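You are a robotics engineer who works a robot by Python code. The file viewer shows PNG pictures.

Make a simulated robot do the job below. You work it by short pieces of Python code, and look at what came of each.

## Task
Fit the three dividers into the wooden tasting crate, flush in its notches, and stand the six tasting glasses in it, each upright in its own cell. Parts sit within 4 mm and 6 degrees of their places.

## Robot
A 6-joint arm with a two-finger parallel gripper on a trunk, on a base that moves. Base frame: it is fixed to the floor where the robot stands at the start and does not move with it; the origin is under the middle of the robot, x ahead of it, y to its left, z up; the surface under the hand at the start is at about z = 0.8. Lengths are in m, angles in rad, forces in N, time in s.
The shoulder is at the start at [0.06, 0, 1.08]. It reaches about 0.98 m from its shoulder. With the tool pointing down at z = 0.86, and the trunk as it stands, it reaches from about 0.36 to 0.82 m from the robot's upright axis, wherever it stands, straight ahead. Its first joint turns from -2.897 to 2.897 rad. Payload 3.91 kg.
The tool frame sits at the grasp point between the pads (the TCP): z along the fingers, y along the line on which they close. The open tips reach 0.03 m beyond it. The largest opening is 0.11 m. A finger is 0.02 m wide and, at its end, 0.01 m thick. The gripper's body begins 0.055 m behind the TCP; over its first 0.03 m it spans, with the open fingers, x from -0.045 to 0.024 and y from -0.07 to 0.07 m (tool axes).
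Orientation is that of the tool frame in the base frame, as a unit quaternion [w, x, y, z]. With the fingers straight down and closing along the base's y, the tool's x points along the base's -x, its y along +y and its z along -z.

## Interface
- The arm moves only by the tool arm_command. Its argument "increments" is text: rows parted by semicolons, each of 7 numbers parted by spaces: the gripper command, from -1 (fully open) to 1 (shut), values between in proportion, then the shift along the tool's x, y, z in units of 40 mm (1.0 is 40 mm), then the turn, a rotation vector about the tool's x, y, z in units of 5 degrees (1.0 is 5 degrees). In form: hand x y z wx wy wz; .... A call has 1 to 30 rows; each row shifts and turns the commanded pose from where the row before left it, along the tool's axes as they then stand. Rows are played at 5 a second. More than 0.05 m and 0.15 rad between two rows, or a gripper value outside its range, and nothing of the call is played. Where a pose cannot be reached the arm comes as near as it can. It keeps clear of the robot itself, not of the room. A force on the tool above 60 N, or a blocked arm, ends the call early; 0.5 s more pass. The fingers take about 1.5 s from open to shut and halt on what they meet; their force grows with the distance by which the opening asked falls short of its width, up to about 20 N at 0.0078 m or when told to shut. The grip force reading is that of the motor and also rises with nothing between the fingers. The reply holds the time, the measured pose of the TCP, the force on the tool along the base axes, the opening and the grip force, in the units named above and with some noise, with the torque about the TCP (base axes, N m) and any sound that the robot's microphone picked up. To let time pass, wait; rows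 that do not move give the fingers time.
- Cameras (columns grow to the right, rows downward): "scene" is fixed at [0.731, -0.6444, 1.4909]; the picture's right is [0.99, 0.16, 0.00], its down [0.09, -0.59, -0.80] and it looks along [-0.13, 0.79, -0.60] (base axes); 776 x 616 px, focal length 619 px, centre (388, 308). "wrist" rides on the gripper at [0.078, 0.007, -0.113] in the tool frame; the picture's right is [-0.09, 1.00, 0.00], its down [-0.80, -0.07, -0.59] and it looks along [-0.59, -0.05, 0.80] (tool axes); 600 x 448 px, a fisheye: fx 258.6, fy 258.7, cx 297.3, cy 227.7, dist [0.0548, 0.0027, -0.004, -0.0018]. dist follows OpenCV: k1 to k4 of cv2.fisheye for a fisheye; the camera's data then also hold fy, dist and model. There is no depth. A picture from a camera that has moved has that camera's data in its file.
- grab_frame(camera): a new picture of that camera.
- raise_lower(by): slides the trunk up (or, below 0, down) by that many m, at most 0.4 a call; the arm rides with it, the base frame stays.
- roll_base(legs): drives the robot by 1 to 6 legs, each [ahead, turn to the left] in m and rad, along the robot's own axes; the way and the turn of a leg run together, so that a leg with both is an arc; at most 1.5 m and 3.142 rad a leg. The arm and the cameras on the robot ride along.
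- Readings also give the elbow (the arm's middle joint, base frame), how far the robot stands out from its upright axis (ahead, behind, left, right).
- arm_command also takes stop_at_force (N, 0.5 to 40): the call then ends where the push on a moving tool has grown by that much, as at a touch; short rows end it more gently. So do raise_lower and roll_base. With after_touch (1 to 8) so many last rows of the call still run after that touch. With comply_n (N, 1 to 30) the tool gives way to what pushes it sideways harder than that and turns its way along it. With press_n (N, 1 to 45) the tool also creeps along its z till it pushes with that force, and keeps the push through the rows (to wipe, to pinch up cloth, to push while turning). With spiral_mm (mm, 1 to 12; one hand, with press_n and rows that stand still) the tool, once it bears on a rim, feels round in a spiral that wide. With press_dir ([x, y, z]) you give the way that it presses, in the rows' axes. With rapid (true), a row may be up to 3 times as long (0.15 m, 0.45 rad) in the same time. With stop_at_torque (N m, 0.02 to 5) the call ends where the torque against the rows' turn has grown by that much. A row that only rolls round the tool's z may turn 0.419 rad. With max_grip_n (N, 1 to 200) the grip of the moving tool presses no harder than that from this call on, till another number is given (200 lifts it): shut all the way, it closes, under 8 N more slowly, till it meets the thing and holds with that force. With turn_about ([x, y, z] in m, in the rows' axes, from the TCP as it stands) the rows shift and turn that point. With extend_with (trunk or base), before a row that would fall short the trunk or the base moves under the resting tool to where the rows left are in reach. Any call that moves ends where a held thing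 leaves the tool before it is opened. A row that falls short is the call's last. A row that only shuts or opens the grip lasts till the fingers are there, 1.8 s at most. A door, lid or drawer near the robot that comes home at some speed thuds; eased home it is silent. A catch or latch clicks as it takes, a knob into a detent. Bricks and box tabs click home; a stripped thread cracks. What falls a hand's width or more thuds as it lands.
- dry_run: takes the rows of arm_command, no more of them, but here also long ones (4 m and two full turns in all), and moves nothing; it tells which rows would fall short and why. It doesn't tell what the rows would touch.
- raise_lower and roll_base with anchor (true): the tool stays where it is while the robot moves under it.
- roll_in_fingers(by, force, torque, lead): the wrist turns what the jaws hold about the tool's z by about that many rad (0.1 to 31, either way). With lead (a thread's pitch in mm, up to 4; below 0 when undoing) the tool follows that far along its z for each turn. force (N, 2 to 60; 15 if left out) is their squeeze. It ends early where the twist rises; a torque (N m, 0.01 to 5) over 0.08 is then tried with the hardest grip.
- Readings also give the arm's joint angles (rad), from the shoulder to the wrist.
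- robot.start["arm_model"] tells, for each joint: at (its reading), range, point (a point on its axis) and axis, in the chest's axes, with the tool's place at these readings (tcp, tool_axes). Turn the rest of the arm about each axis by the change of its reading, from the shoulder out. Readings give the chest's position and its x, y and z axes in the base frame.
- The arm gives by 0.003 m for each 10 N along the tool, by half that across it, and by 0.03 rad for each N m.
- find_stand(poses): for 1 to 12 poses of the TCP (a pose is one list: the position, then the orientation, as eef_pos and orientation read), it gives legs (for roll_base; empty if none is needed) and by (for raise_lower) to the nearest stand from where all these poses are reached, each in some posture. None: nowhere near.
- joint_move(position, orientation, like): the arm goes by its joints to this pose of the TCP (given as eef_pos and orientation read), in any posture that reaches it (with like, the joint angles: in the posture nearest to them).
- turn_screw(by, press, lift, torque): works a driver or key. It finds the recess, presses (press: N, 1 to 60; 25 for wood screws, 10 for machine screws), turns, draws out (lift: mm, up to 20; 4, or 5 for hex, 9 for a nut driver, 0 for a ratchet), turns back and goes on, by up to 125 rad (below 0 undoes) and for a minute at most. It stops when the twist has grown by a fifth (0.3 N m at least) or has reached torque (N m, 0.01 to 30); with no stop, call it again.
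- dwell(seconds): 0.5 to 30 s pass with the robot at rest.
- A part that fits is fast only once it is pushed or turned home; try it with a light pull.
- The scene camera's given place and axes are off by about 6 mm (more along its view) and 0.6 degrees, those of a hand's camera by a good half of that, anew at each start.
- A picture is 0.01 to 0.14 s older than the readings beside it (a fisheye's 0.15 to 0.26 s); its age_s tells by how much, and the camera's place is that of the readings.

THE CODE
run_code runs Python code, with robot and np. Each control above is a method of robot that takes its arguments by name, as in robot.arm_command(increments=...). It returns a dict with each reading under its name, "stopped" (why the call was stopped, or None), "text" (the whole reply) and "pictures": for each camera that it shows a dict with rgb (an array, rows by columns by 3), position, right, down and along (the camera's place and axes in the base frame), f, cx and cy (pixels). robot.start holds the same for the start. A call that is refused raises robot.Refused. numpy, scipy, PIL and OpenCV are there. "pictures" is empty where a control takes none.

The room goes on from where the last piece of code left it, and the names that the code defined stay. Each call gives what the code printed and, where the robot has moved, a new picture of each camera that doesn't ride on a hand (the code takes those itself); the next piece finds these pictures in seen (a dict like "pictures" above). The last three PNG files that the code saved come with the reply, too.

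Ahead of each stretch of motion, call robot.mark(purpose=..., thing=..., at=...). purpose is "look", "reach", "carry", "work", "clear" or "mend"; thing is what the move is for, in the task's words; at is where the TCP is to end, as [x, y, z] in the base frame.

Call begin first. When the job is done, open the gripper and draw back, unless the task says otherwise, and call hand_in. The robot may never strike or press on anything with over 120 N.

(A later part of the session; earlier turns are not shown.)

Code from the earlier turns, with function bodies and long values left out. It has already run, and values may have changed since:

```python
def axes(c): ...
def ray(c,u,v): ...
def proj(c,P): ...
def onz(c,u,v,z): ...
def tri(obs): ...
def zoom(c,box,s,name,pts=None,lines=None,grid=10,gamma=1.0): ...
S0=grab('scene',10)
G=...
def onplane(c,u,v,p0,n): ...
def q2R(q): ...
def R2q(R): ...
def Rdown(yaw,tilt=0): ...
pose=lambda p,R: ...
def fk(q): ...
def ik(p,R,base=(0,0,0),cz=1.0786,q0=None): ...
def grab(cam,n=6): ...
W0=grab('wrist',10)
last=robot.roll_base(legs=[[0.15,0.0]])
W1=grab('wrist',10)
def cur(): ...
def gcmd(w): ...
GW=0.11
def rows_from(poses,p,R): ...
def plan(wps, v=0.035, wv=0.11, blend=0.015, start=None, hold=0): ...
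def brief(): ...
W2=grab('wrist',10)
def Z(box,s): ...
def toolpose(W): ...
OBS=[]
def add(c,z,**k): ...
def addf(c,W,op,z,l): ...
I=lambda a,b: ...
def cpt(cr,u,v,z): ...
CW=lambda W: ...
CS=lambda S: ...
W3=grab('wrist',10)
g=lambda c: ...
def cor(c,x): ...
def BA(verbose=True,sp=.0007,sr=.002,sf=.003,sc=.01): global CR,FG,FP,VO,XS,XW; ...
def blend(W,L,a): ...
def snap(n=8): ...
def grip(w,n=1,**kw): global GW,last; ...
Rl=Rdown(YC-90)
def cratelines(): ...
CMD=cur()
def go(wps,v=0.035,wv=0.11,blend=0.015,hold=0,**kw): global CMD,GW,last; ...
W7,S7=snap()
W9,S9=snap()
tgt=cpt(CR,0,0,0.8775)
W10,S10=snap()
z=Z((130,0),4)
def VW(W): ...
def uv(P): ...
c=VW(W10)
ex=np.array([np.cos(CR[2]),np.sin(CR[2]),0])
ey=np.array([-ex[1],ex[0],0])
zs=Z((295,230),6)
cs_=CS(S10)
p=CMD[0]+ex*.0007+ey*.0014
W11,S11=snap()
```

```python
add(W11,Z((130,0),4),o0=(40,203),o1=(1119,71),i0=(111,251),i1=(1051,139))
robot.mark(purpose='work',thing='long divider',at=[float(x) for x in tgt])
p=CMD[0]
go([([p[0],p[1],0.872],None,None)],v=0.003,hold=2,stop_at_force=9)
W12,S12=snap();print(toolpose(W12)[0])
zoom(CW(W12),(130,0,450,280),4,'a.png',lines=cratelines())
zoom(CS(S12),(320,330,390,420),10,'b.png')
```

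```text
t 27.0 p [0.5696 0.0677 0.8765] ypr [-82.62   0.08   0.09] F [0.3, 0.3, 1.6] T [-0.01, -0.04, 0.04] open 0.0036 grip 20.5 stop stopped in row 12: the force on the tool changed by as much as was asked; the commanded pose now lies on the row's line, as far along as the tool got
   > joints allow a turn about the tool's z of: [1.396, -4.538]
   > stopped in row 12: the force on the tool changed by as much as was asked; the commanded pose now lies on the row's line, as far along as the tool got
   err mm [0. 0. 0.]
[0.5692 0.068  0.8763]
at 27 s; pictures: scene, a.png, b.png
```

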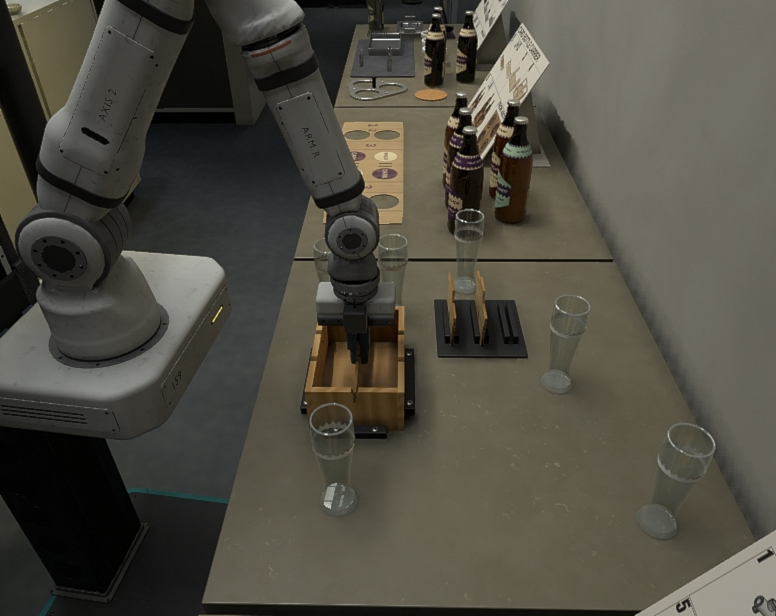

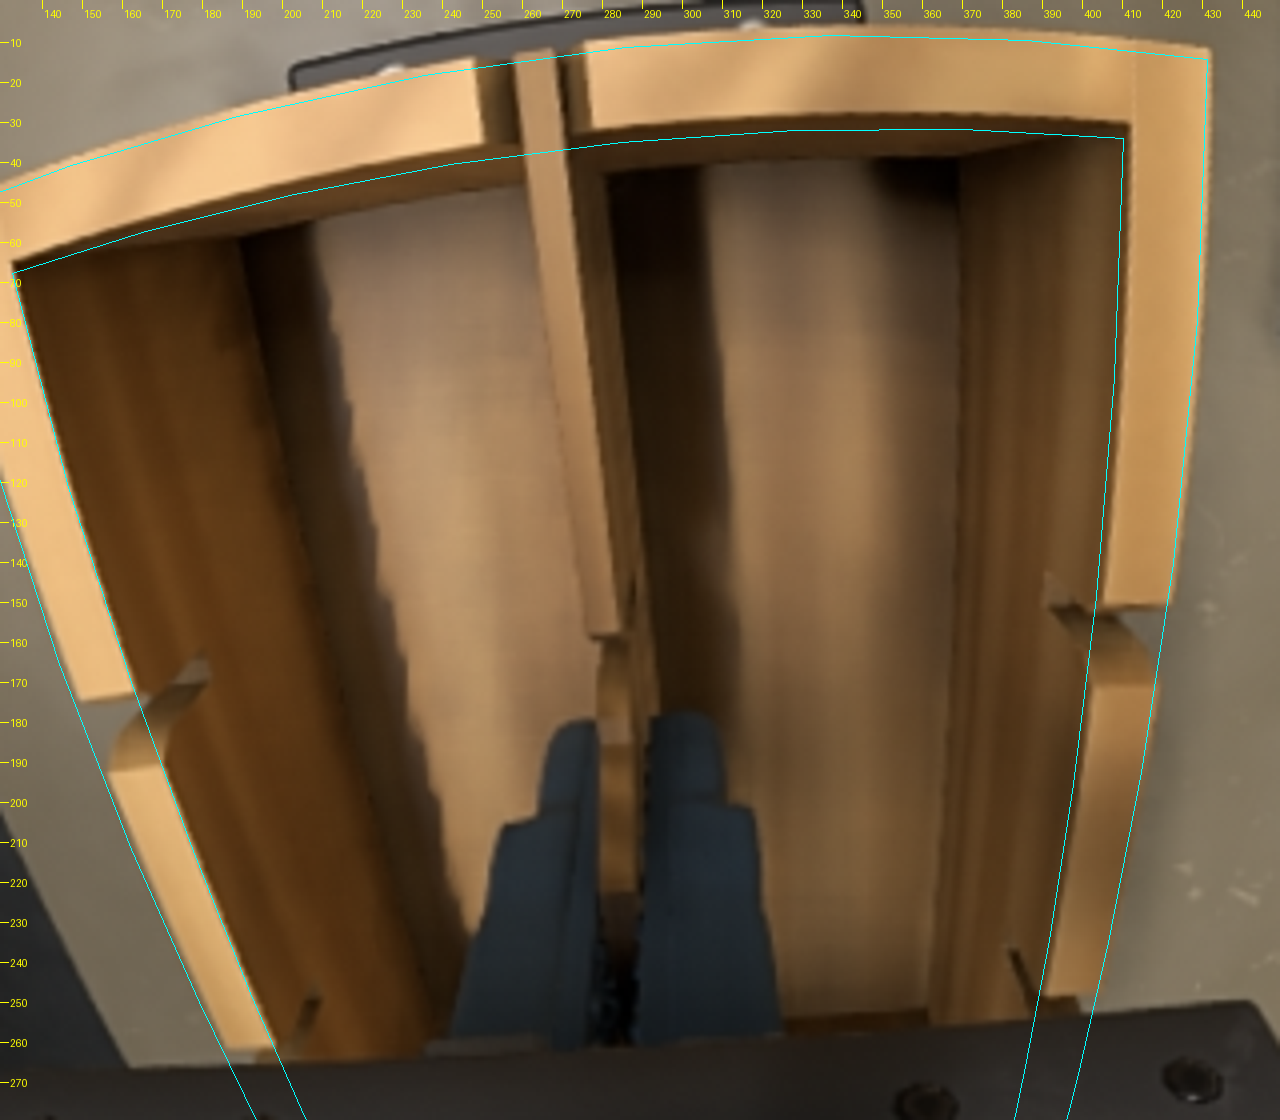

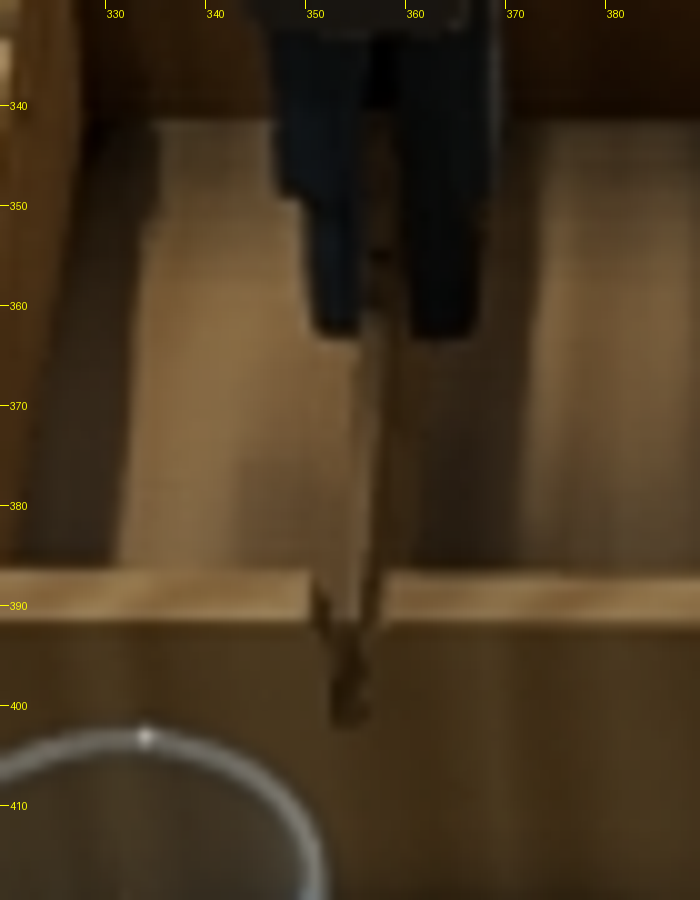

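```python
CMD=(np.array([p[0],p[1],.8765]),Rdown(7.45-90))
def go(wps,v=0.035,wv=0.11,blend=0.015,hold=0,**kw):
    out,p,R,g=plan(wps,v,wv,blend,CMD,hold); play(out,**kw)
def play(out,**kw):
    global last,GW,CMD
    assert len(out)<=30,len(out)
    last=robot.arm_command(increments=rows_from(out,*CMD),**kw);GW=(1-out[-1][2])*.055;brief()
    s=last['stopped']
    if s and "row's line" in s:
        import re
        k=int(re.search(r'row (\d+)',s).group(1))-1;P=out[k][0].copy();P[2]=cur()[0][2];CMD=(P,out[k][1])
    elif s or 'press_n' in kw or 'comply_n' in kw: CMD=cur()
    else: CMD=(out[-1][0],out[-1][1])
    print('   err mm',(cur()[0]-CMD[0])*1000)
from scipy.ndimage import map_coordinates,gaussian_filter
from scipy.optimize import minimize
th=np.linspace(0,2*np.pi,90,endpoint=False)
def circ(x,y,z,r,t=th): return np.c_[x+r*np.cos(t),y+r*np.sin(t),np.full(len(t),z)]
def ridge(c,s=.8):
    a=c['rgb'][...,2].astype(float);return np.tanh((gaussian_filter(a,s)-gaussian_filter(a,s*2.5))/12)
def fitrim(cams,x0,free=(0,1,2,3),span=.008):
    Rg=[ridge(c) for c in cams];x0=np.array(x0,float);free=list(free)
    def sc(x):
        return -sum(map_coordinates(r,proj(c,circ(*x)).T[::-1],order=1,cval=0).mean() for c,r in zip(cams,Rg))
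    gs=np.arange(-span,span+1e-6,.001)
    best=min(((sc(x0+[a,b,0,0]),a,b) for a in gs for b in gs));x0=x0+[best[1],best[2],0,0]
    def f(d):
        x=x0.copy();x[free]+=d/1000;return sc(x)
    s=minimize(f,np.zeros(len(free)),method='Nelder-Mead',options=dict(initial_simplex=np.vstack([np.zeros(len(free)),np.eye(len(free))]),xatol=.02,fatol=1e-4));x0[free]+=s.x/1000
    return x0,-s.fun
GL={}
for k,(t,b) in G.items():
    P=onz(CS(S0),*t,.956)
    cams=[CS(S0)]+{'A':[VW(W1),VW(W2)],'B':[VW(W0),VW(W1)],'C':[VW(W1),VW(W3)],'D':[VW(W1),VW(W2),VW(W3)]}.get(k,[])
    x,s=fitrim(cams,[P[0],P[1],.956,.024],free=(0,1,2,3) if len(cams)>1 else (0,1,3));GL[k]=x;print(k,P,x,round(s,2),uv(x), None if b is None else onz(CS(S0),*b,.8))
t2=np.linspace(0,2*np.pi,25)
zoom(VW(W1),(360,0,530,250),5,'a.png',lines=[circ(*GL[k],t2) for k in 'BCD']+[circ(*GL[k][:2],.8,.023,t2) for k in 'BCD'])
```

```text
A [ 0.5822 -0.1595  0.956 ] [ 0.5812 -0.1564  0.9532  0.0237] 2.39 [-0.0163 -0.2216  0.9532] [ 0.5814 -0.1605  0.8   ]
B [0.4917 0.2179 0.956 ] [0.4905 0.2232 0.9531 0.0237] 2.11 [-0.057   0.1665  0.9531] None
C [0.595  0.2429 0.956 ] [0.5942 0.2477 0.9535 0.0236] 2.22 [0.049  0.1774 0.9535] None
D [0.7179 0.3496 0.956 ] [0.7179 0.3555 0.953  0.0238] 2.41 [0.1857 0.2683 0.953 ] [0.72  0.355 0.8  ]
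E [0.8743 0.1035 0.956 ] [0.8743 0.1037 0.956  0.0236] 0.67 [ 0.3081 -0.0016  0.956 ] [0.8749 0.1046 0.8   ]
F [ 0.9821 -0.1337  0.956 ] [ 0.9819 -0.1335  0.956   0.0236] 0.8 [ 0.384  -0.2508  0.956 ] [ 0.9824 -0.1332  0.8   ]
at 27 s; pictures: a.png
```

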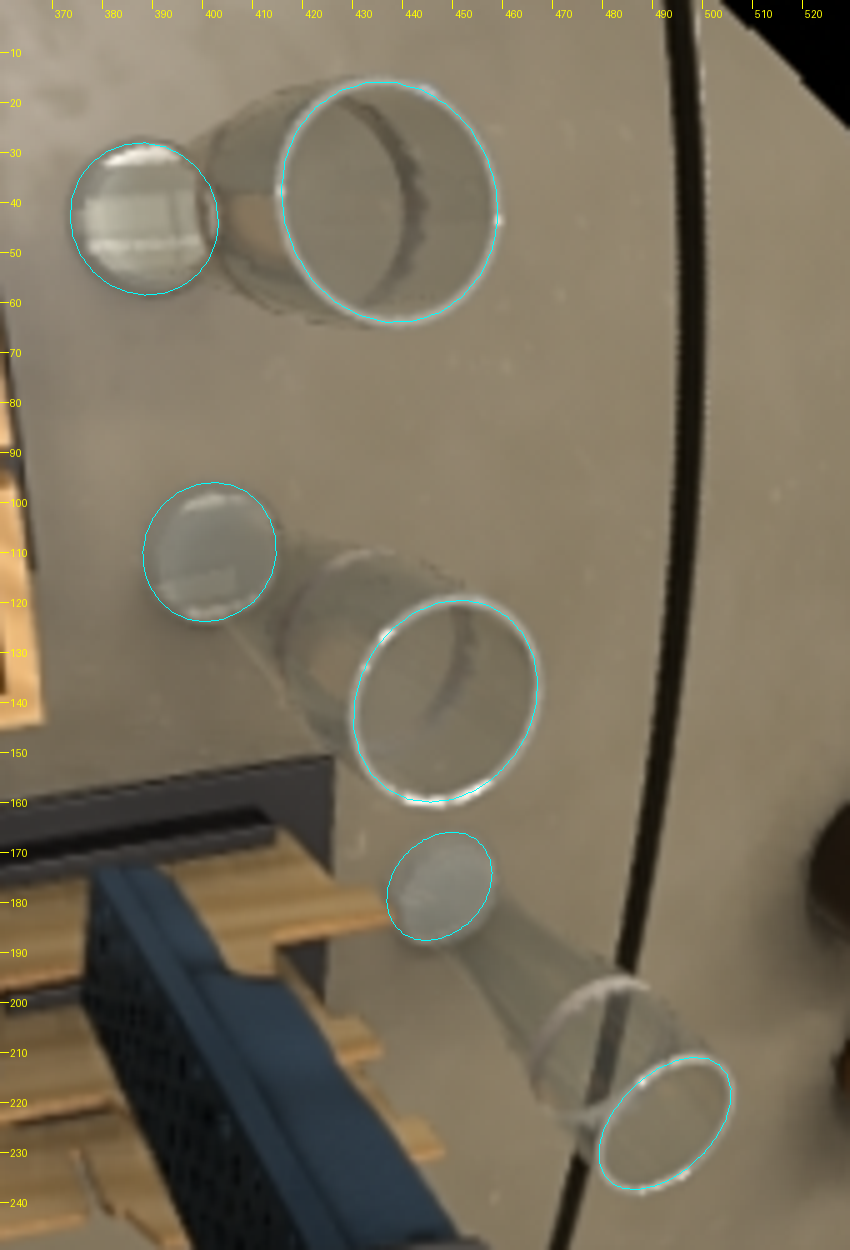

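```python
p=CMD[0].copy();Rl=Rdown(7.5-90);Rsh=Rdown(7.45)
robot.mark(purpose='clear',thing='long divider',at=[float(p[0]),float(p[1]),0.95])
grip(0.026)
m1=(FP['d1m']+FP['d1p'])/2;g1=m1-ey*.018-[.0005,0,0];g1[2]=.880
robot.mark(purpose='reach',thing='short divider',at=[float(x) for x in g1])
go([([p[0],p[1],.96],None,None),([g1[0],g1[1],.96],Rl,None),(g1,None,None)],v=0.024,blend=.013,hold=2)
W13,S13=snap();print(toolpose(W13)[0])
zoom(CW(W13),(130,0,450,280),4,'a.png',pts=[FP[n] for n in FP if n[:2] in('d1','d2','t1','t2','rk')])
```

```text
t 27.8 p [0.5697 0.0677 0.8763] ypr [-82.62   0.08   0.09] F [0.4, 0.2, -0.2] T [-0.01, 0.02, -0.01] open 0.0253 grip 0.1 stop None
   > mean force: [-0.06, 0.16, 0.34]
   > joints allow a turn about the tool's z of: [1.396, -4.538]
t 31.8 p [0.7016 0.2061 0.8809] ypr [-82.62   0.08   0.09] F [0.2, -0.8, 0.0] T [-0.01, 0.0, 0.0] open 0.0253 grip 0.0 stop None
   > mean force: [0.32, -0.04, -0.01]
   > joints allow a turn about the tool's z of: [1.047, -4.712]
   err mm [ 0.6186 -0.1961  0.9   ]
[0.7016 0.2064 0.8809]
at 32 s; pictures: scene, a.png
```

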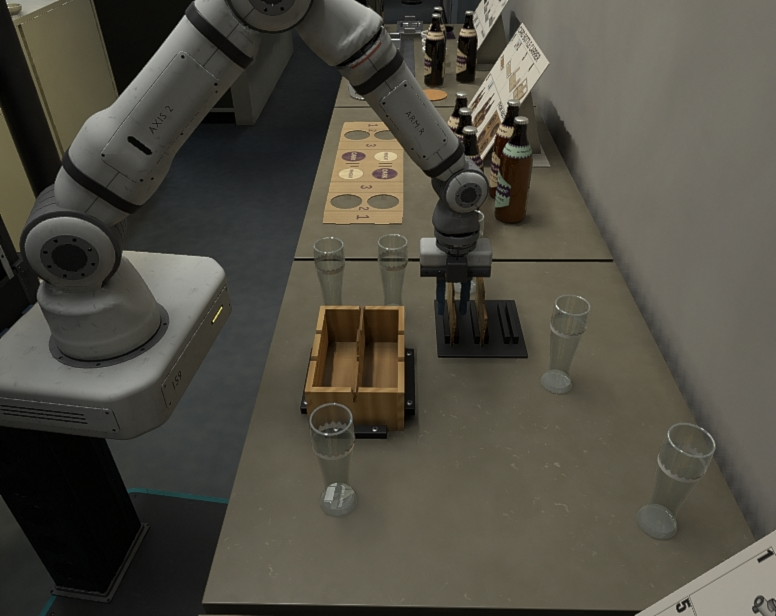

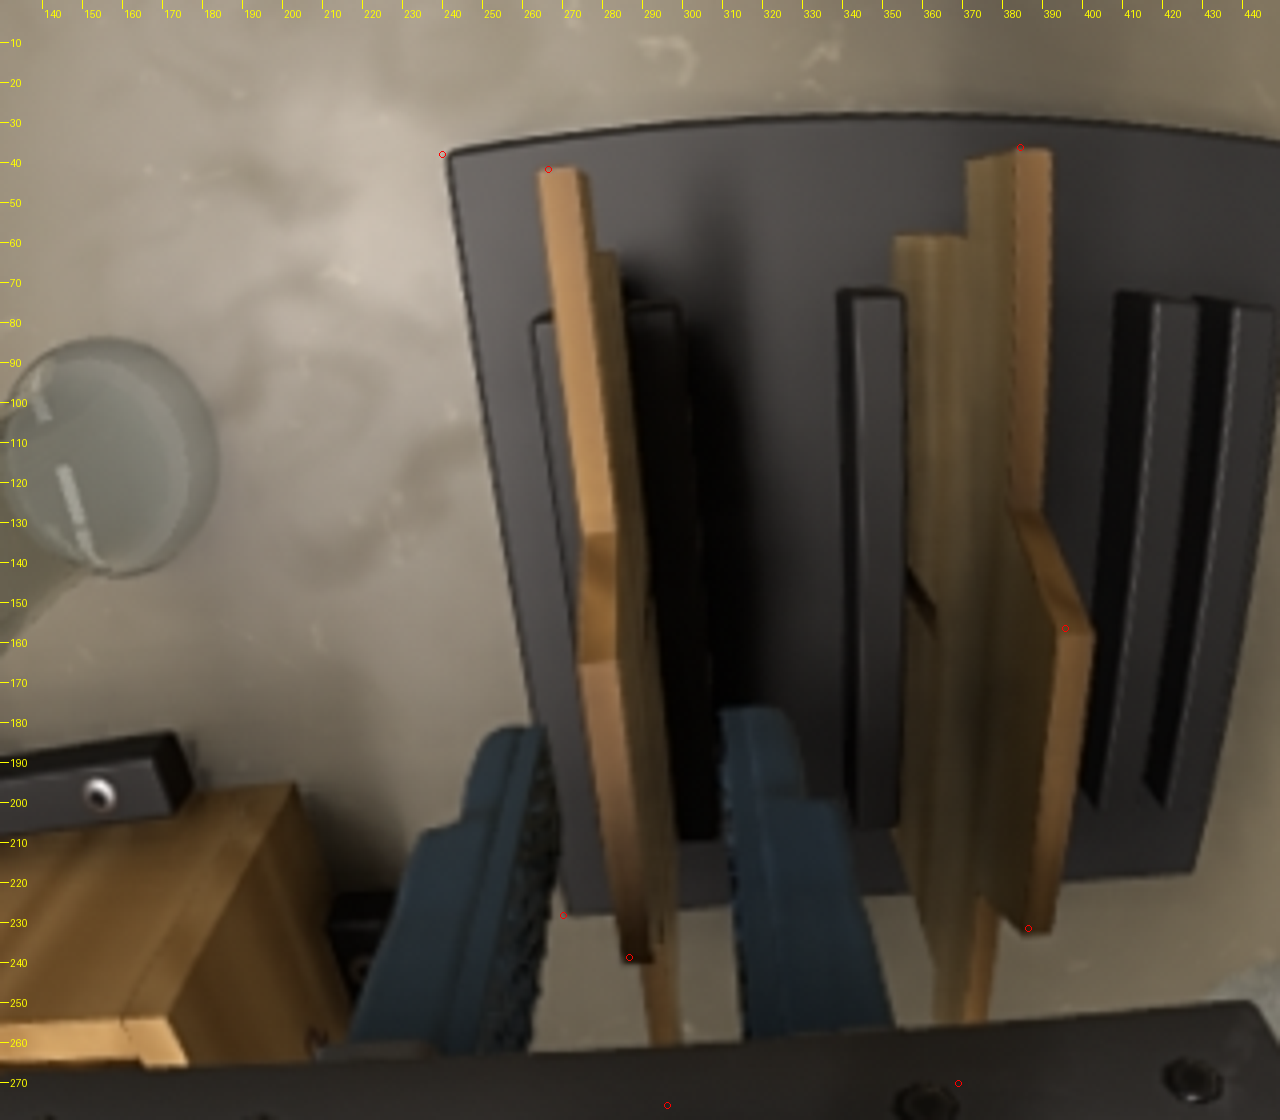

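```python
z=Z((130,0),4)
add(W13,z,d1p=(558,169),d2p=(1033,149),t1m=(636,964),t2m=(1039,934),t2p=(1075,631),rk0=(447,152),rk3=(568,915),sNe=(99,795),o1=(167,1015),b1=(295,784))
grip(0,2)
p=CMD[0].copy()
t1=cpt(CR,.018,.031,.883)-[.0003,0,0]
robot.mark(purpose='carry',thing='short divider',at=[float(x) for x in t1])
go([([p[0],p[1],0.904],None,None)],v=0.004,stop_at_force=12)
if not last['stopped'] and last['opening']>.002:
    go([([p[0],p[1],1.045],None,None),([t1[0],t1[1],1.045],Rsh,None),([t1[0],t1[1],.965],None,None)],v=0.026,wv=.14,blend=.016,hold=2)
W14,S14=snap();print(toolpose(W14)[0])
zoom(CW(W14),(80,0,420,280),4,'a.png',lines=cratelines())
zoom(CS(S14),(295,230,425,420),6,'b.png')
```

```text
t 32.8 p [0.7018 0.2061 0.8806] ypr [-82.62   0.08   0.09] F [-0.4, 0.2, 0.2] T [0.02, 0.01, 0.05] open 0.0039 grip 20.3 stop None
   > mean force: [0.02, -0.11, -0.03]
   > joints allow a turn about the tool's z of: [1.047, -4.712]
t 35.0 p [0.7021 0.2066 0.9053] ypr [-82.62   0.08   0.09] F [-0.1, -0.3, -0.3] T [-0.02, 0.01, -0.02] open 0.0038 grip 19.8 stop None
   > joints allow a turn about the tool's z of: [1.047, -4.712]
   err mm [1.1186 0.3039 1.3   ]
t 40.1 p [0.5831 0.0977 0.9657] ypr [7.45 0.11 0.12] F [-0.4, 0.7, -0.4] T [0.0, 0.02, -0.02] open 0.0038 grip 20.3 stop None
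   > mean force: [-0.07, 0.18, -0.51]
   > joints allow a turn about the tool's z of: [2.793, -3.142]
   err mm [ 0.9559 -0.8122  0.7   ]
[0.5834 0.0985 0.9656]
at 40 s; pictures: scene, a.png, b.png
```

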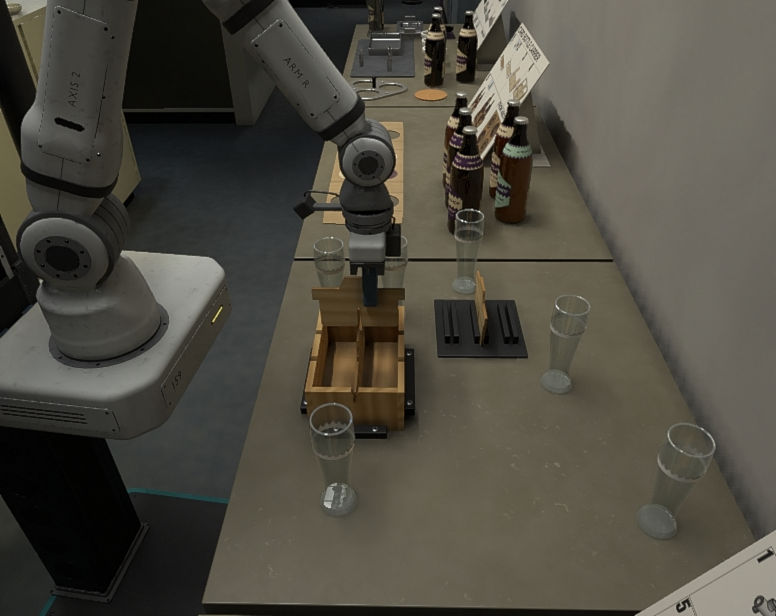

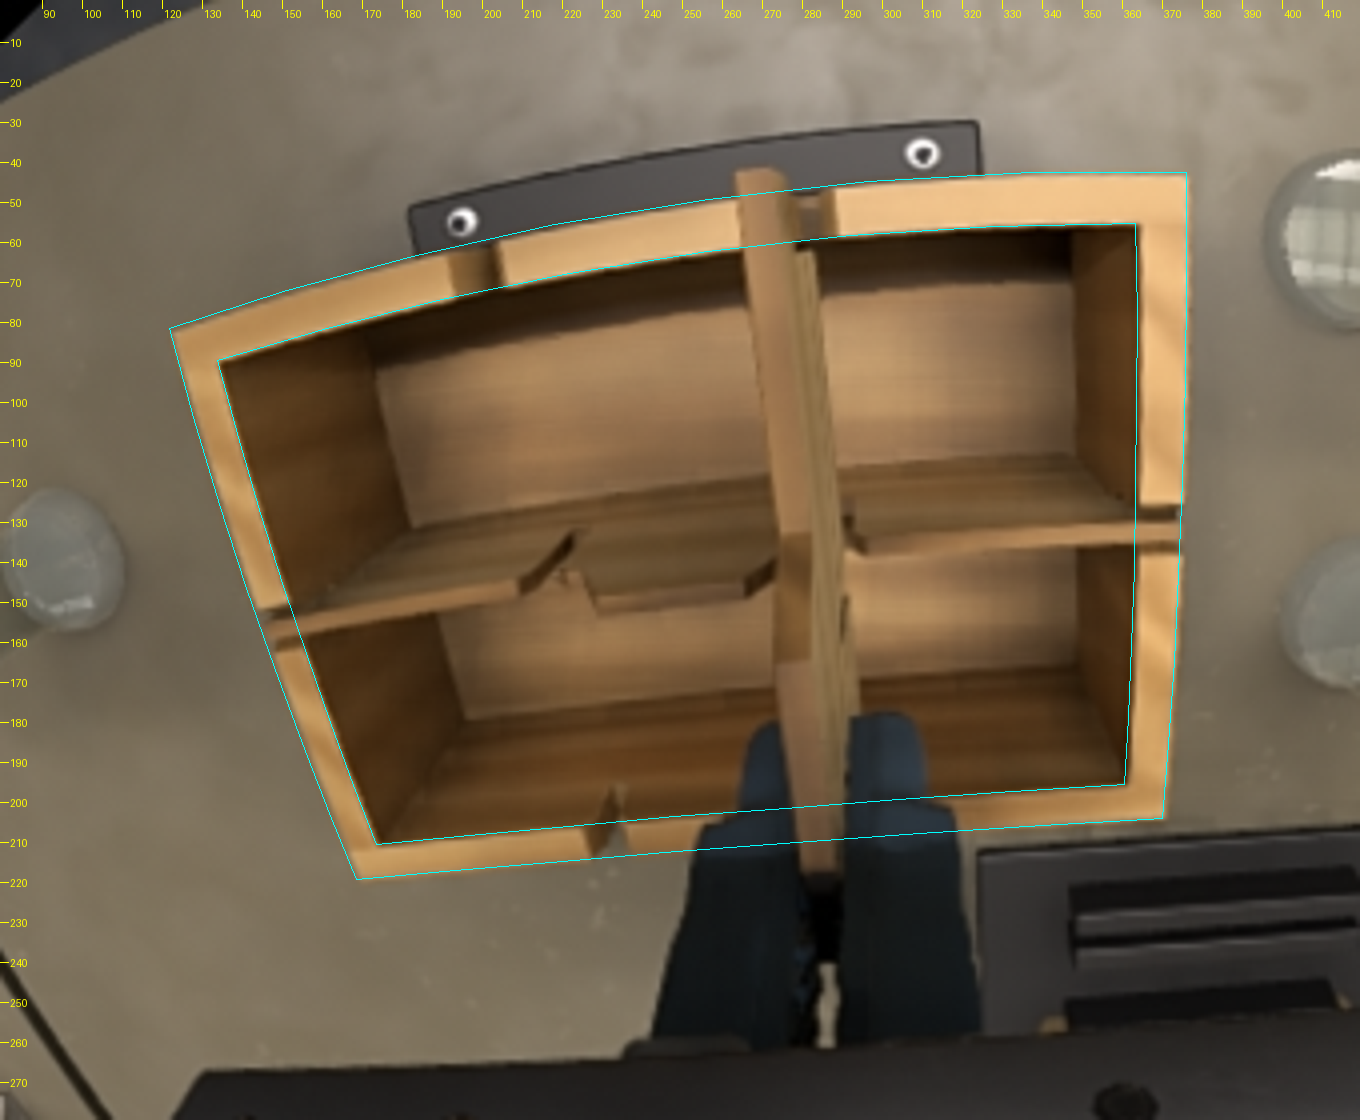

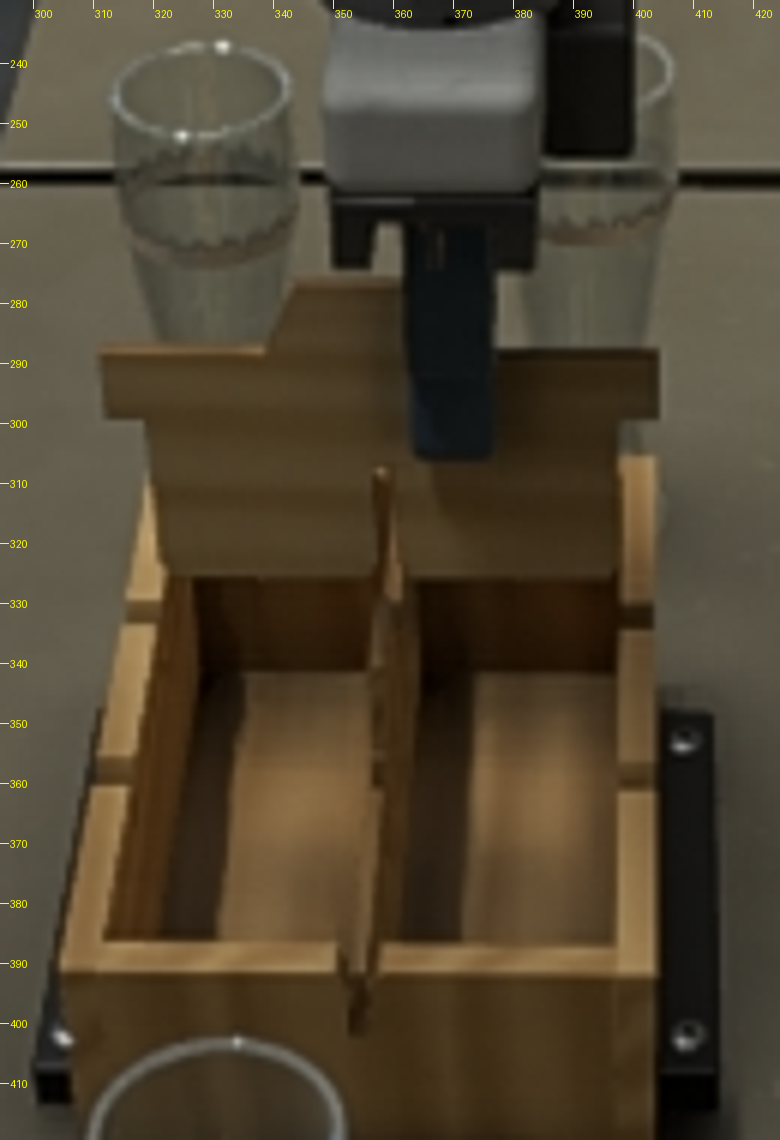

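```python
z=Z((80,0),4)
add(W14,z,o0=(1186,173),o1=(1165,819),o2=(359,881),o3=(171,330),i0=(1137,224),i1=(1127,785),i2=(378,846),i3=(219,362),sWp=(922,153),sWm=(461,222))
BA(sp=.0005,sr=.002,sf=.001,sc=.003)
c=VW(W14);zt=.9656-.0062
print('end',uv(onz(c,*z(755,170),zt)),'tabfoot',uv(onz(c,*z(792,535),zt)),'tab',uv(onz(c,*z(792,661),zt+.02)),uv(onz(c,*z(826,963),zt+.02)))
print('long',[uv(onz(c,*z(*q),CR[3]-.0005)) for q in [(520,588),(868,546),(1178,530),(272,630),(570,578)]])
zs=Z((295,230),6);cs_=CS(S14)
for n,q in dict(l=(98,350),r=(659,352),lb=(146,419),rb=(618,420),slot=(381,470),bot=(280,576)).items(): print(n,uv(onplane(cs_,*zs(*q),cpt(CR,0,.030,0),ey)))
print([uv(onz(cs_,*zs(*q),CR[3])) for q in [(125,610),(656,614)]])
```

```text
cost 81.76066332330095 rms 0.6733351720034825
XS [-0.0041  0.      0.0128 -0.0025  0.0008  0.011   0.0002 -0.0002 -0.0002]
XW [ 0.0047 -0.0002  0.0001 -0.0036  0.0012 -0.0041 -0.0007 -0.0006 -0.0016]
CR [0.569  0.0654 0.1306 0.8767 0.1383 0.2002 0.0095 0.8001] 7.485162411049785 [0.0003 0.0003 0.0015 0.001  0.0002 0.0003 0.0001 0.0011]
FG [0.0094 0.0299 0.0009]
[[ 0.0001  0.0004 -0.0002 -0.0016  0.0012 -0.    ]
 [-0.0001  0.0002  0.0001 -0.0015  0.0005  0.0002]
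 [-0.0003  0.0012 -0.0006  0.0017 -0.0033 -0.0011]
 [-0.0001  0.      0.0001  0.0002 -0.0012 -0.0024]
 [ 0.0008  0.0001 -0.0009  0.0022  0.0017  0.0011]
 [-0.0006 -0.0003  0.0005 -0.0012  0.0009 -0.0011]
 [ 0.0001  0.0001 -0.0004 -0.0013 -0.0003  0.0002]
 [-0.0001 -0.0002  0.0005 -0.0003 -0.0005  0.0011]
 [-0.0005 -0.0005  0.0003  0.0003 -0.0023  0.0006]
 [-0.0007 -0.0003  0.0004  0.0001  0.     -0.0006]
 [-0.0001  0.0002 -0.0001  0.0003 -0.0014  0.0009]]
[(20, 'b3', [-2.2, 0.3]), (73, 't2p', [-0.5, 3.0])]
1 [0.6994 0.224  0.8747] 0.13754821499306 97.60539568834957
2 [0.749  0.2304 0.8746] 0.13819094019120542 97.52062564873418
3 [0.7987 0.2371 0.8746] 0.19984087711360288 97.4030991336165
end [-0.0678  0.0311  0.9594] tabfoot [-0.0264  0.0303  0.9594] tab [-0.0185  0.0307  0.9794] [0.0217 0.0298 0.9794]
long [array([ 0.0007, -0.0362,  0.8762]), array([0.0003, 0.0367, 0.8762]), array([0.0005, 0.0994, 0.8762]), array([ 0.0005, -0.098 ,  0.8762]), array([ 0.0001, -0.0249,  0.8762])]
l [-0.0686  0.0301  0.9608]
r [0.0691 0.0299 0.961 ]
lb [-0.0584  0.03    0.9399]
rb [0.0591 0.03   0.9403]
slot [-0.0004  0.03    0.9244]
bot [-0.0277  0.03    0.8902]
[array([-0.0689,  0.0325,  0.8767]), array([0.069 , 0.0321, 0.8767])]
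at 40 s; pictures: none, as the robot has not moved
```

```python
p=CMD[0]-ex*.0006+ey*.0005
robot.mark(purpose='work',thing='short divider',at=[float(p[0]),float(p[1]),0.882])
go([([p[0],p[1],0.957],None,None),([p[0],p[1],0.877],None,None)],v=0.004,blend=.002,hold=2,stop_at_force=8)
W15,S15=snap();print(toolpose(W15)[0])
zoom(CW(W15),(80,0,450,280),3.5,'a.png')
zoom(CS(S15),(295,280,425,420),7,'b.png')
```

```text
t 45.5 p [0.5832 0.0985 0.8824] ypr [7.45 0.11 0.12] F [0.0, -1.2, 1.3] T [0.03, -0.03, -0.01] open 0.0038 grip 20.3 stop stopped in row 24: the force on the tool changed by as much as was asked; the commanded pose now lies on the row's line, as far along as the tool got
   > joints allow a turn about the tool's z of: [2.793, -3.142]
   > stopped in row 24: the force on the tool changed by as much as was asked; the commanded pose now lies on the row's line, as far along as the tool got
   err mm [ 1.7156 -0.4303  0.    ]
[0.5831 0.0991 0.882 ]
at 46 s; pictures: scene, a.png, b.png
```

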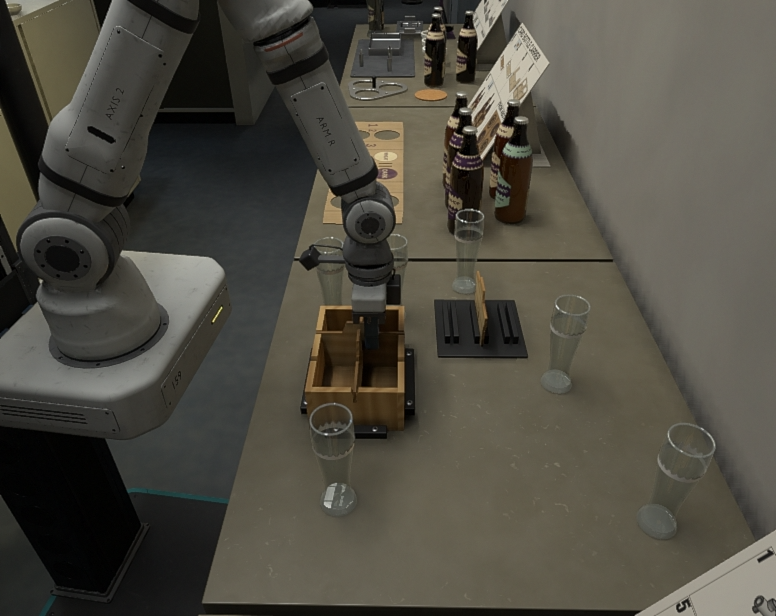

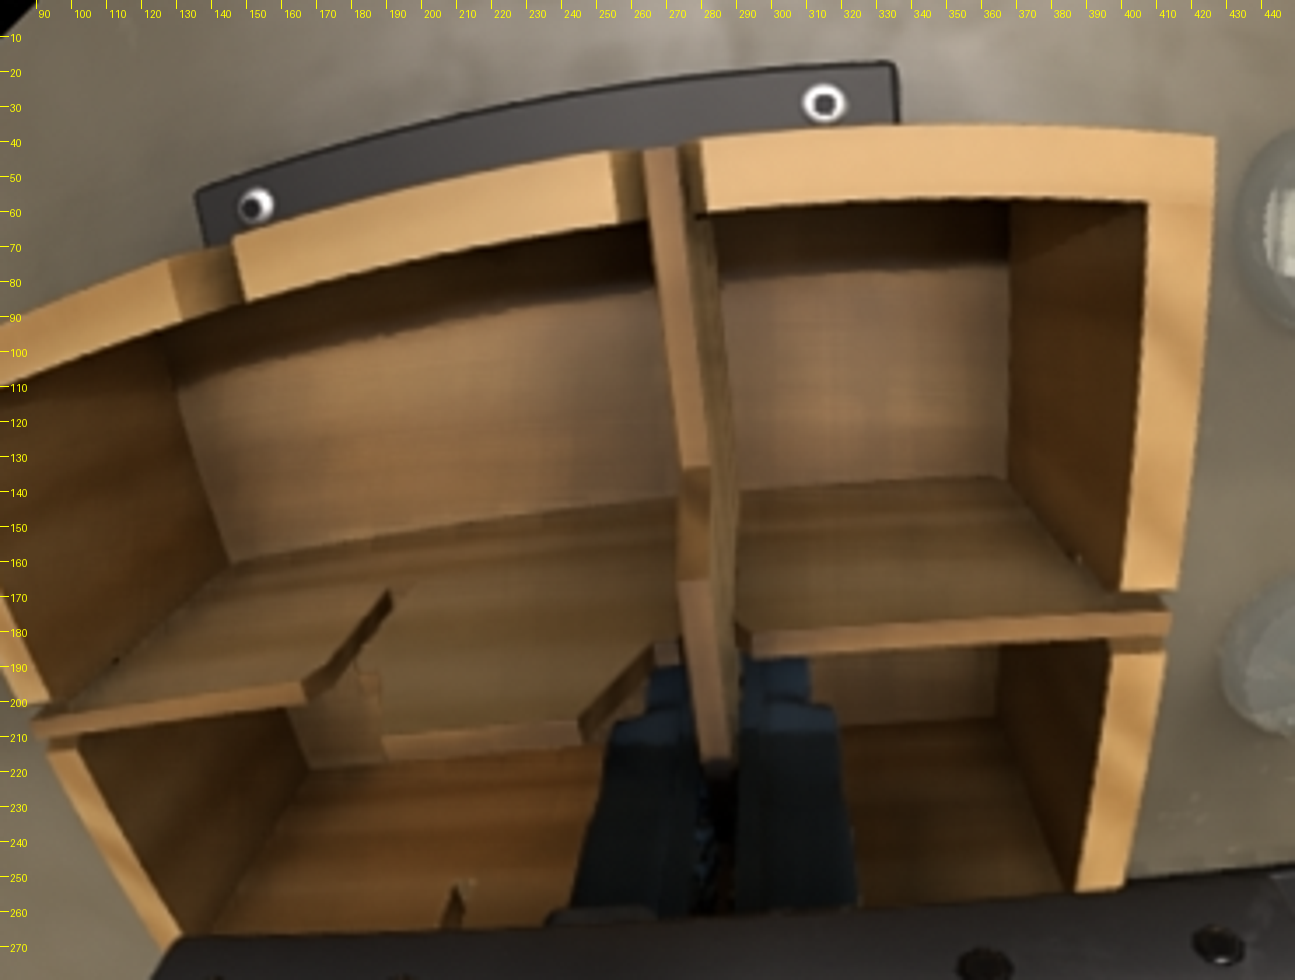

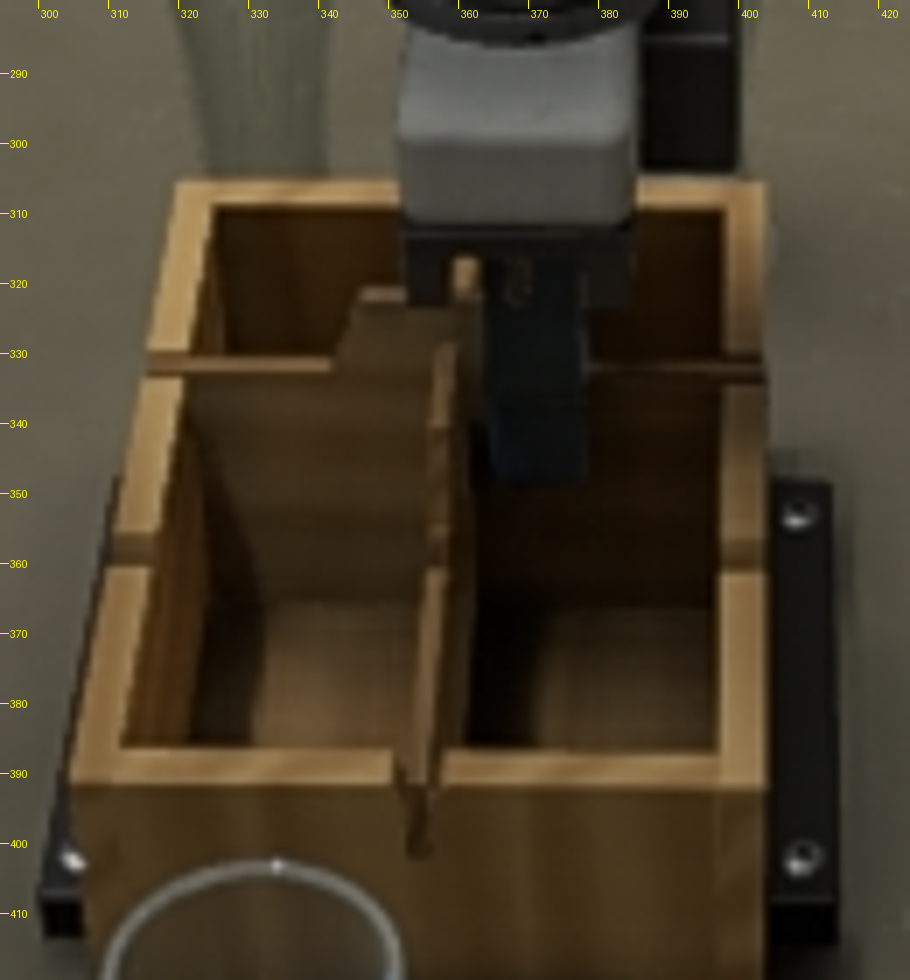

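```python
p=CMD[0].copy();pl1=p.copy()
robot.mark(purpose='clear',thing='short divider',at=[float(p[0]),float(p[1]),0.98])
grip(0.026)
g2=g1+((FP['d2p']-FP['d1p'])+(FP['t2m']-FP['t1m']))/2*[1,1,0]
robot.mark(purpose='reach',thing='second short divider',at=[float(x) for x in g2])
go([([p[0],p[1],.99],None,None),([g2[0],g2[1],.99],Rl,None),(g2,None,None)],v=0.026,wv=.14,blend=.016,hold=2)
W16,S16=snap()
assert not last['stopped']
grip(0,2)
p=CMD[0].copy();t2=pl1-ey*.062
robot.mark(purpose='carry',thing='second short divider',at=[float(x) for x in t2])
go([([p[0],p[1],0.904],None,None)],v=0.004,stop_at_force=12)
if not last['stopped'] and last['opening']>.002:
    go([([p[0],p[1],1.03],None,None),([t2[0],t2[1],1.03],Rsh,None),([t2[0],t2[1],.965],None,None)],v=0.026,wv=.14,blend=.015,hold=2)
W17,S17=snap();print(toolpose(W17)[0])
zoom(CW(W17),(140,0,480,280),4,'a.png',lines=cratelines())
zoom(CS(S17),(295,260,425,420),6,'b.png')
```

```text
t 46.3 p [0.5833 0.0985 0.8822] ypr [7.45 0.11 0.12] F [0.1, -0.1, 1.1] T [-0.01, -0.01, 0.03] open 0.0257 grip 0.2 stop None
   > mean force: [-0.08, -0.03, 0.48]
   > joints allow a turn about the tool's z of: [2.793, -3.142]
t 51.3 p [0.7517 0.2115 0.8783] ypr [-82.62   0.25  -0.07] F [0.1, 0.3, 0.3] T [-0.01, -0.01, 0.02] open 0.0257 grip 0.1 stop None
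   > mean force: [0.06, 0.26, -0.06]
   > joints allow a turn about the tool's z of: [1.047, -4.712]
   err mm [ 0.7954 -1.4789 -1.7   ]
t 52.3 p [0.7519 0.2138 0.8793] ypr [-82.62   0.17  -0.15] F [0.9, -0.6, -0.4] T [0.0, -0.02, -0.02] open 0.0037 grip 20.1 stop None
   > mean force: [0.26, -0.27, -0.28]
   > joints allow a turn about the tool's z of: [1.047, -4.712]
t 54.6 p [0.752  0.2126 0.9048] ypr [-82.62   0.17  -0.15] F [0.7, 0.4, 0.2] T [0.0, -0.01, 0.0] open 0.0037 grip 19.8 stop None
   > joints allow a turn about the tool's z of: [1.047, -4.712]
   err mm [ 1.0954 -0.3789  0.8   ]
t 59.4 p [0.5886 0.0395 0.9649] ypr [ 7.34 -0.11 -0.12] F [0.2, 0.2, -0.2] T [0.02, 0.0, -0.01] open 0.0037 grip 20.2 stop None
   > mean force: [-0.1, -0.17, -0.11]
   > joints allow a turn about the tool's z of: [2.967, -2.967]
   err mm [-0.9152  2.0474 -0.1   ]
[0.5889 0.0388 0.965 ]
at 59 s; pictures: scene, a.png, b.png
```

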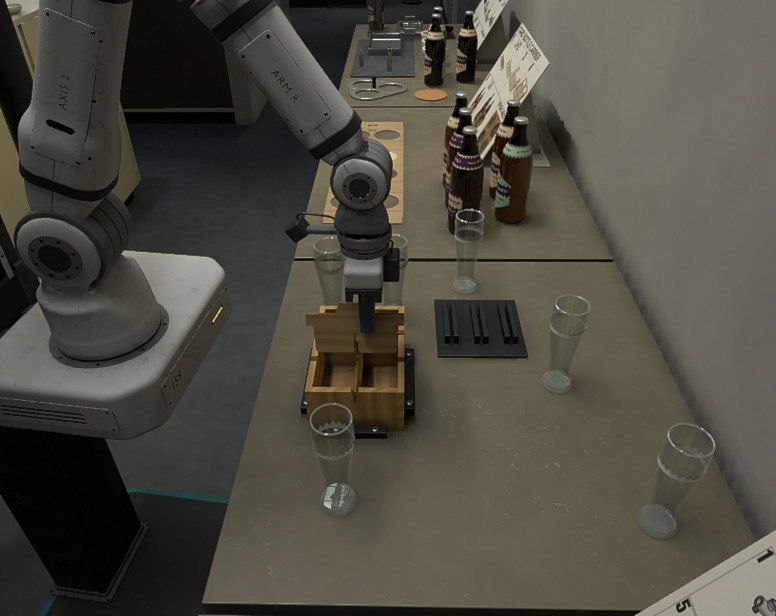

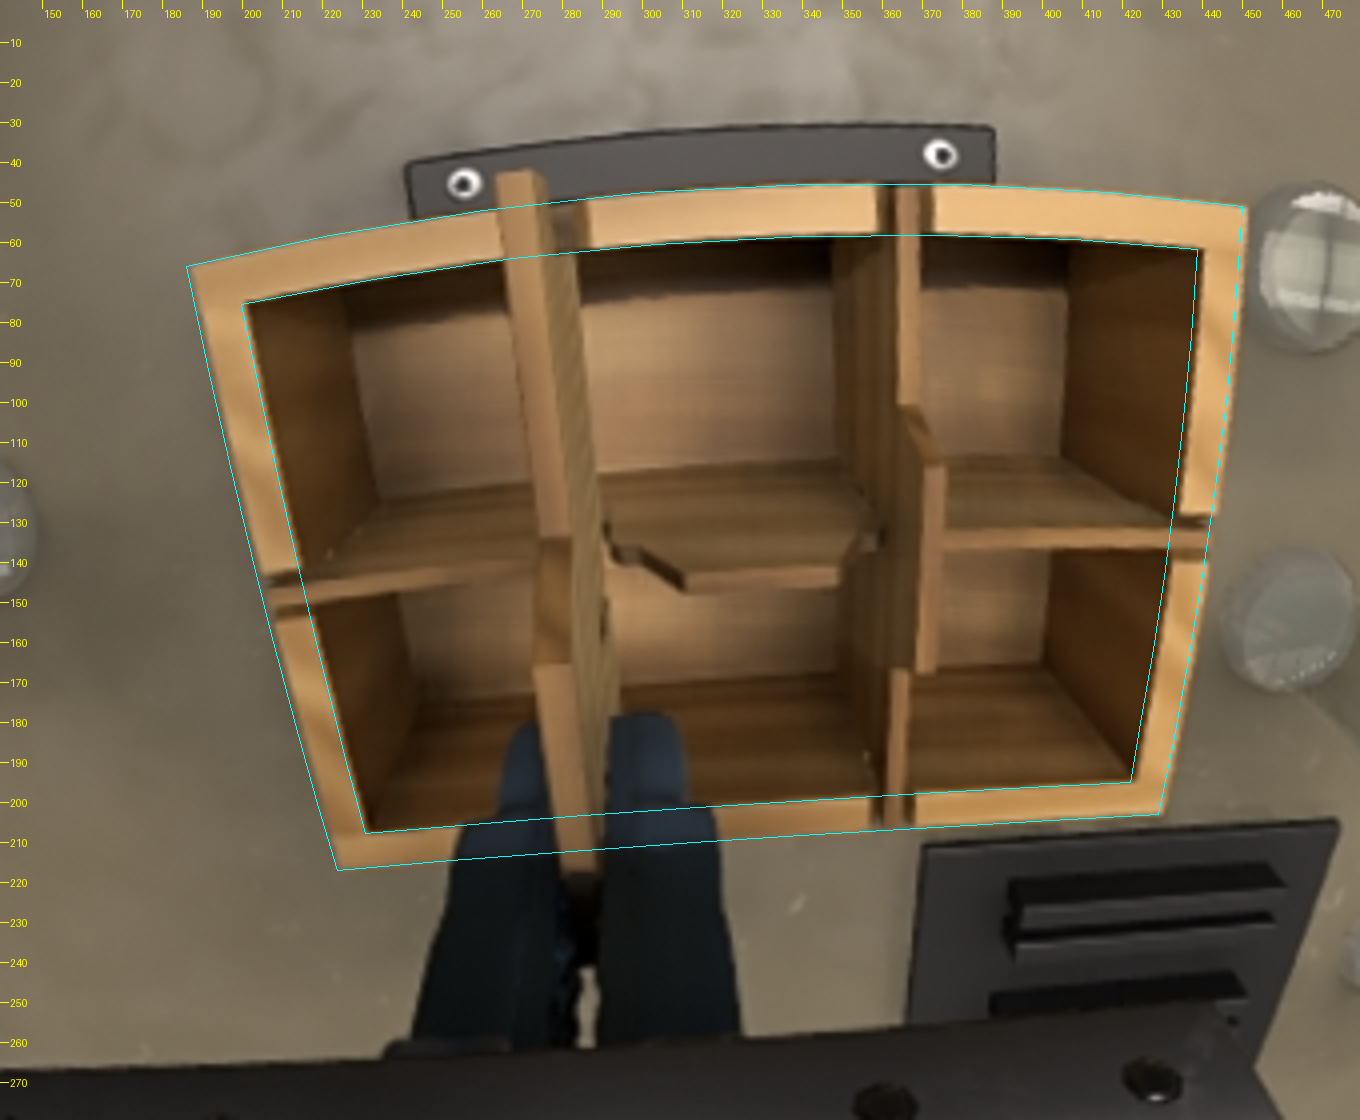

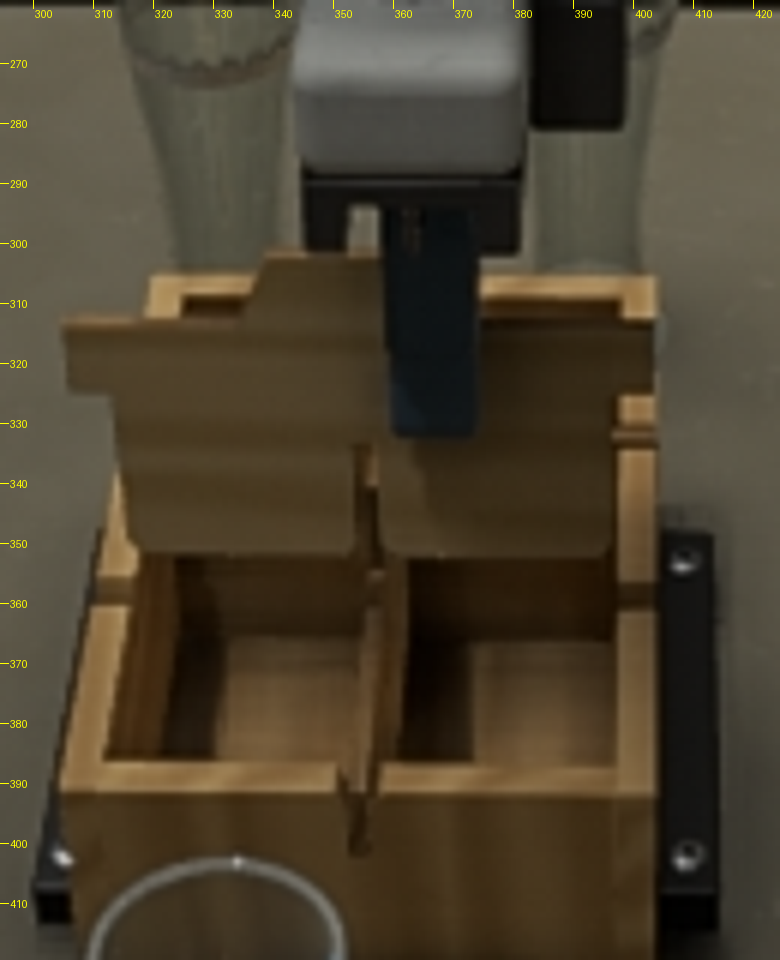

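```python
z=Z((140,0),4)
add(W17,z,o0=(1248,205),o1=(1164,815),o2=(340,872),o3=(189,267),i0=(1204,249),i1=(1136,782),i2=(368,834),i3=(245,304),sWp=(940,154),sWm=(464,183))
BA(sp=.0005,sr=.002,sf=.001,sc=.003)
c=VW(W17);zt=.965-.0056
print('end',uv(onz(c,*z(515,173),zt)),'tabfoot',uv(onz(c,*z(553,538),zt)),'tab',uv(onz(c,*z(551,664),zt+.02)),uv(onz(c,*z(586,967),zt+.02)))
zs=Z((295,260),6);cs_=CS(S17)
for n,q in dict(l=(62,321),r=(655,322),lb=(110,394),rb=(617,397),slot=(364,450),bot=(280,553)).items(): print(n,uv(onplane(cs_,*zs(*q),cpt(CR,0,-.031,0),ey)))
```

```text
cost 85.06929299613502 rms 0.6659987085400652
XS [-0.0042  0.0001  0.013  -0.0024  0.0009  0.0112  0.0002 -0.0002 -0.0002]
XW [ 0.0048 -0.0002  0.0001 -0.0035  0.0006 -0.0041 -0.0006 -0.0007 -0.0018]
CR [0.569  0.0655 0.1305 0.8768 0.1382 0.2002 0.0095 0.8002] 7.479488665504757 [0.0003 0.0003 0.0015 0.001  0.0002 0.0003 0.0001 0.0011]
FG [0.0094 0.0299 0.0009]
[[ 0.0002  0.0004 -0.0002 -0.0017  0.0016  0.    ]
 [-0.      0.0002 -0.     -0.0013  0.0009  0.0003]
 [-0.0003  0.0012 -0.0007  0.0018 -0.0031 -0.0011]
 [-0.0001  0.      0.0001  0.0002 -0.0011 -0.0024]
 [ 0.0007  0.0001 -0.0009  0.0022  0.0017  0.0011]
 [-0.0006 -0.0003  0.0005 -0.0013  0.0009 -0.0011]
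 [ 0.0001  0.0001 -0.0004 -0.0014 -0.0003  0.0002]
 [-0.0001 -0.0002  0.0004 -0.0004 -0.0004  0.001 ]
 [-0.0005 -0.0005  0.0002  0.0005 -0.0021  0.0005]
 [-0.0007 -0.0003  0.0004 -0.      0.0001 -0.0006]
 [-0.0001  0.0002 -0.0002  0.0005 -0.0012  0.0009]
 [-0.0003 -0.0002  0.0005  0.     -0.0023  0.0001]]
[(20, 'b3', [-2.3, 0.3]), (73, 't2p', [-0.5, 3.0])]
1 [0.6994 0.224  0.8747] 0.13752346510288352 97.59070545329774
2 [0.749  0.2304 0.8746] 0.13816311906707718 97.5067166780694
3 [0.7987 0.2371 0.8746] 0.19979683140563773 97.38957084983946
end [-0.0695 -0.029   0.9594] tabfoot [-0.0285 -0.0297  0.9594] tab [-0.021  -0.0294  0.9794] [ 0.0191 -0.0304  0.9794]
l [-0.0698 -0.031   0.9607]
r [ 0.068  -0.031   0.9613]
lb [-0.0603 -0.031   0.9391]
rb [ 0.0593 -0.031   0.9391]
slot [-0.001  -0.031   0.9225]
bot [-0.0228 -0.031   0.8899]
at 59 s; pictures: none, as the robot has not moved
```

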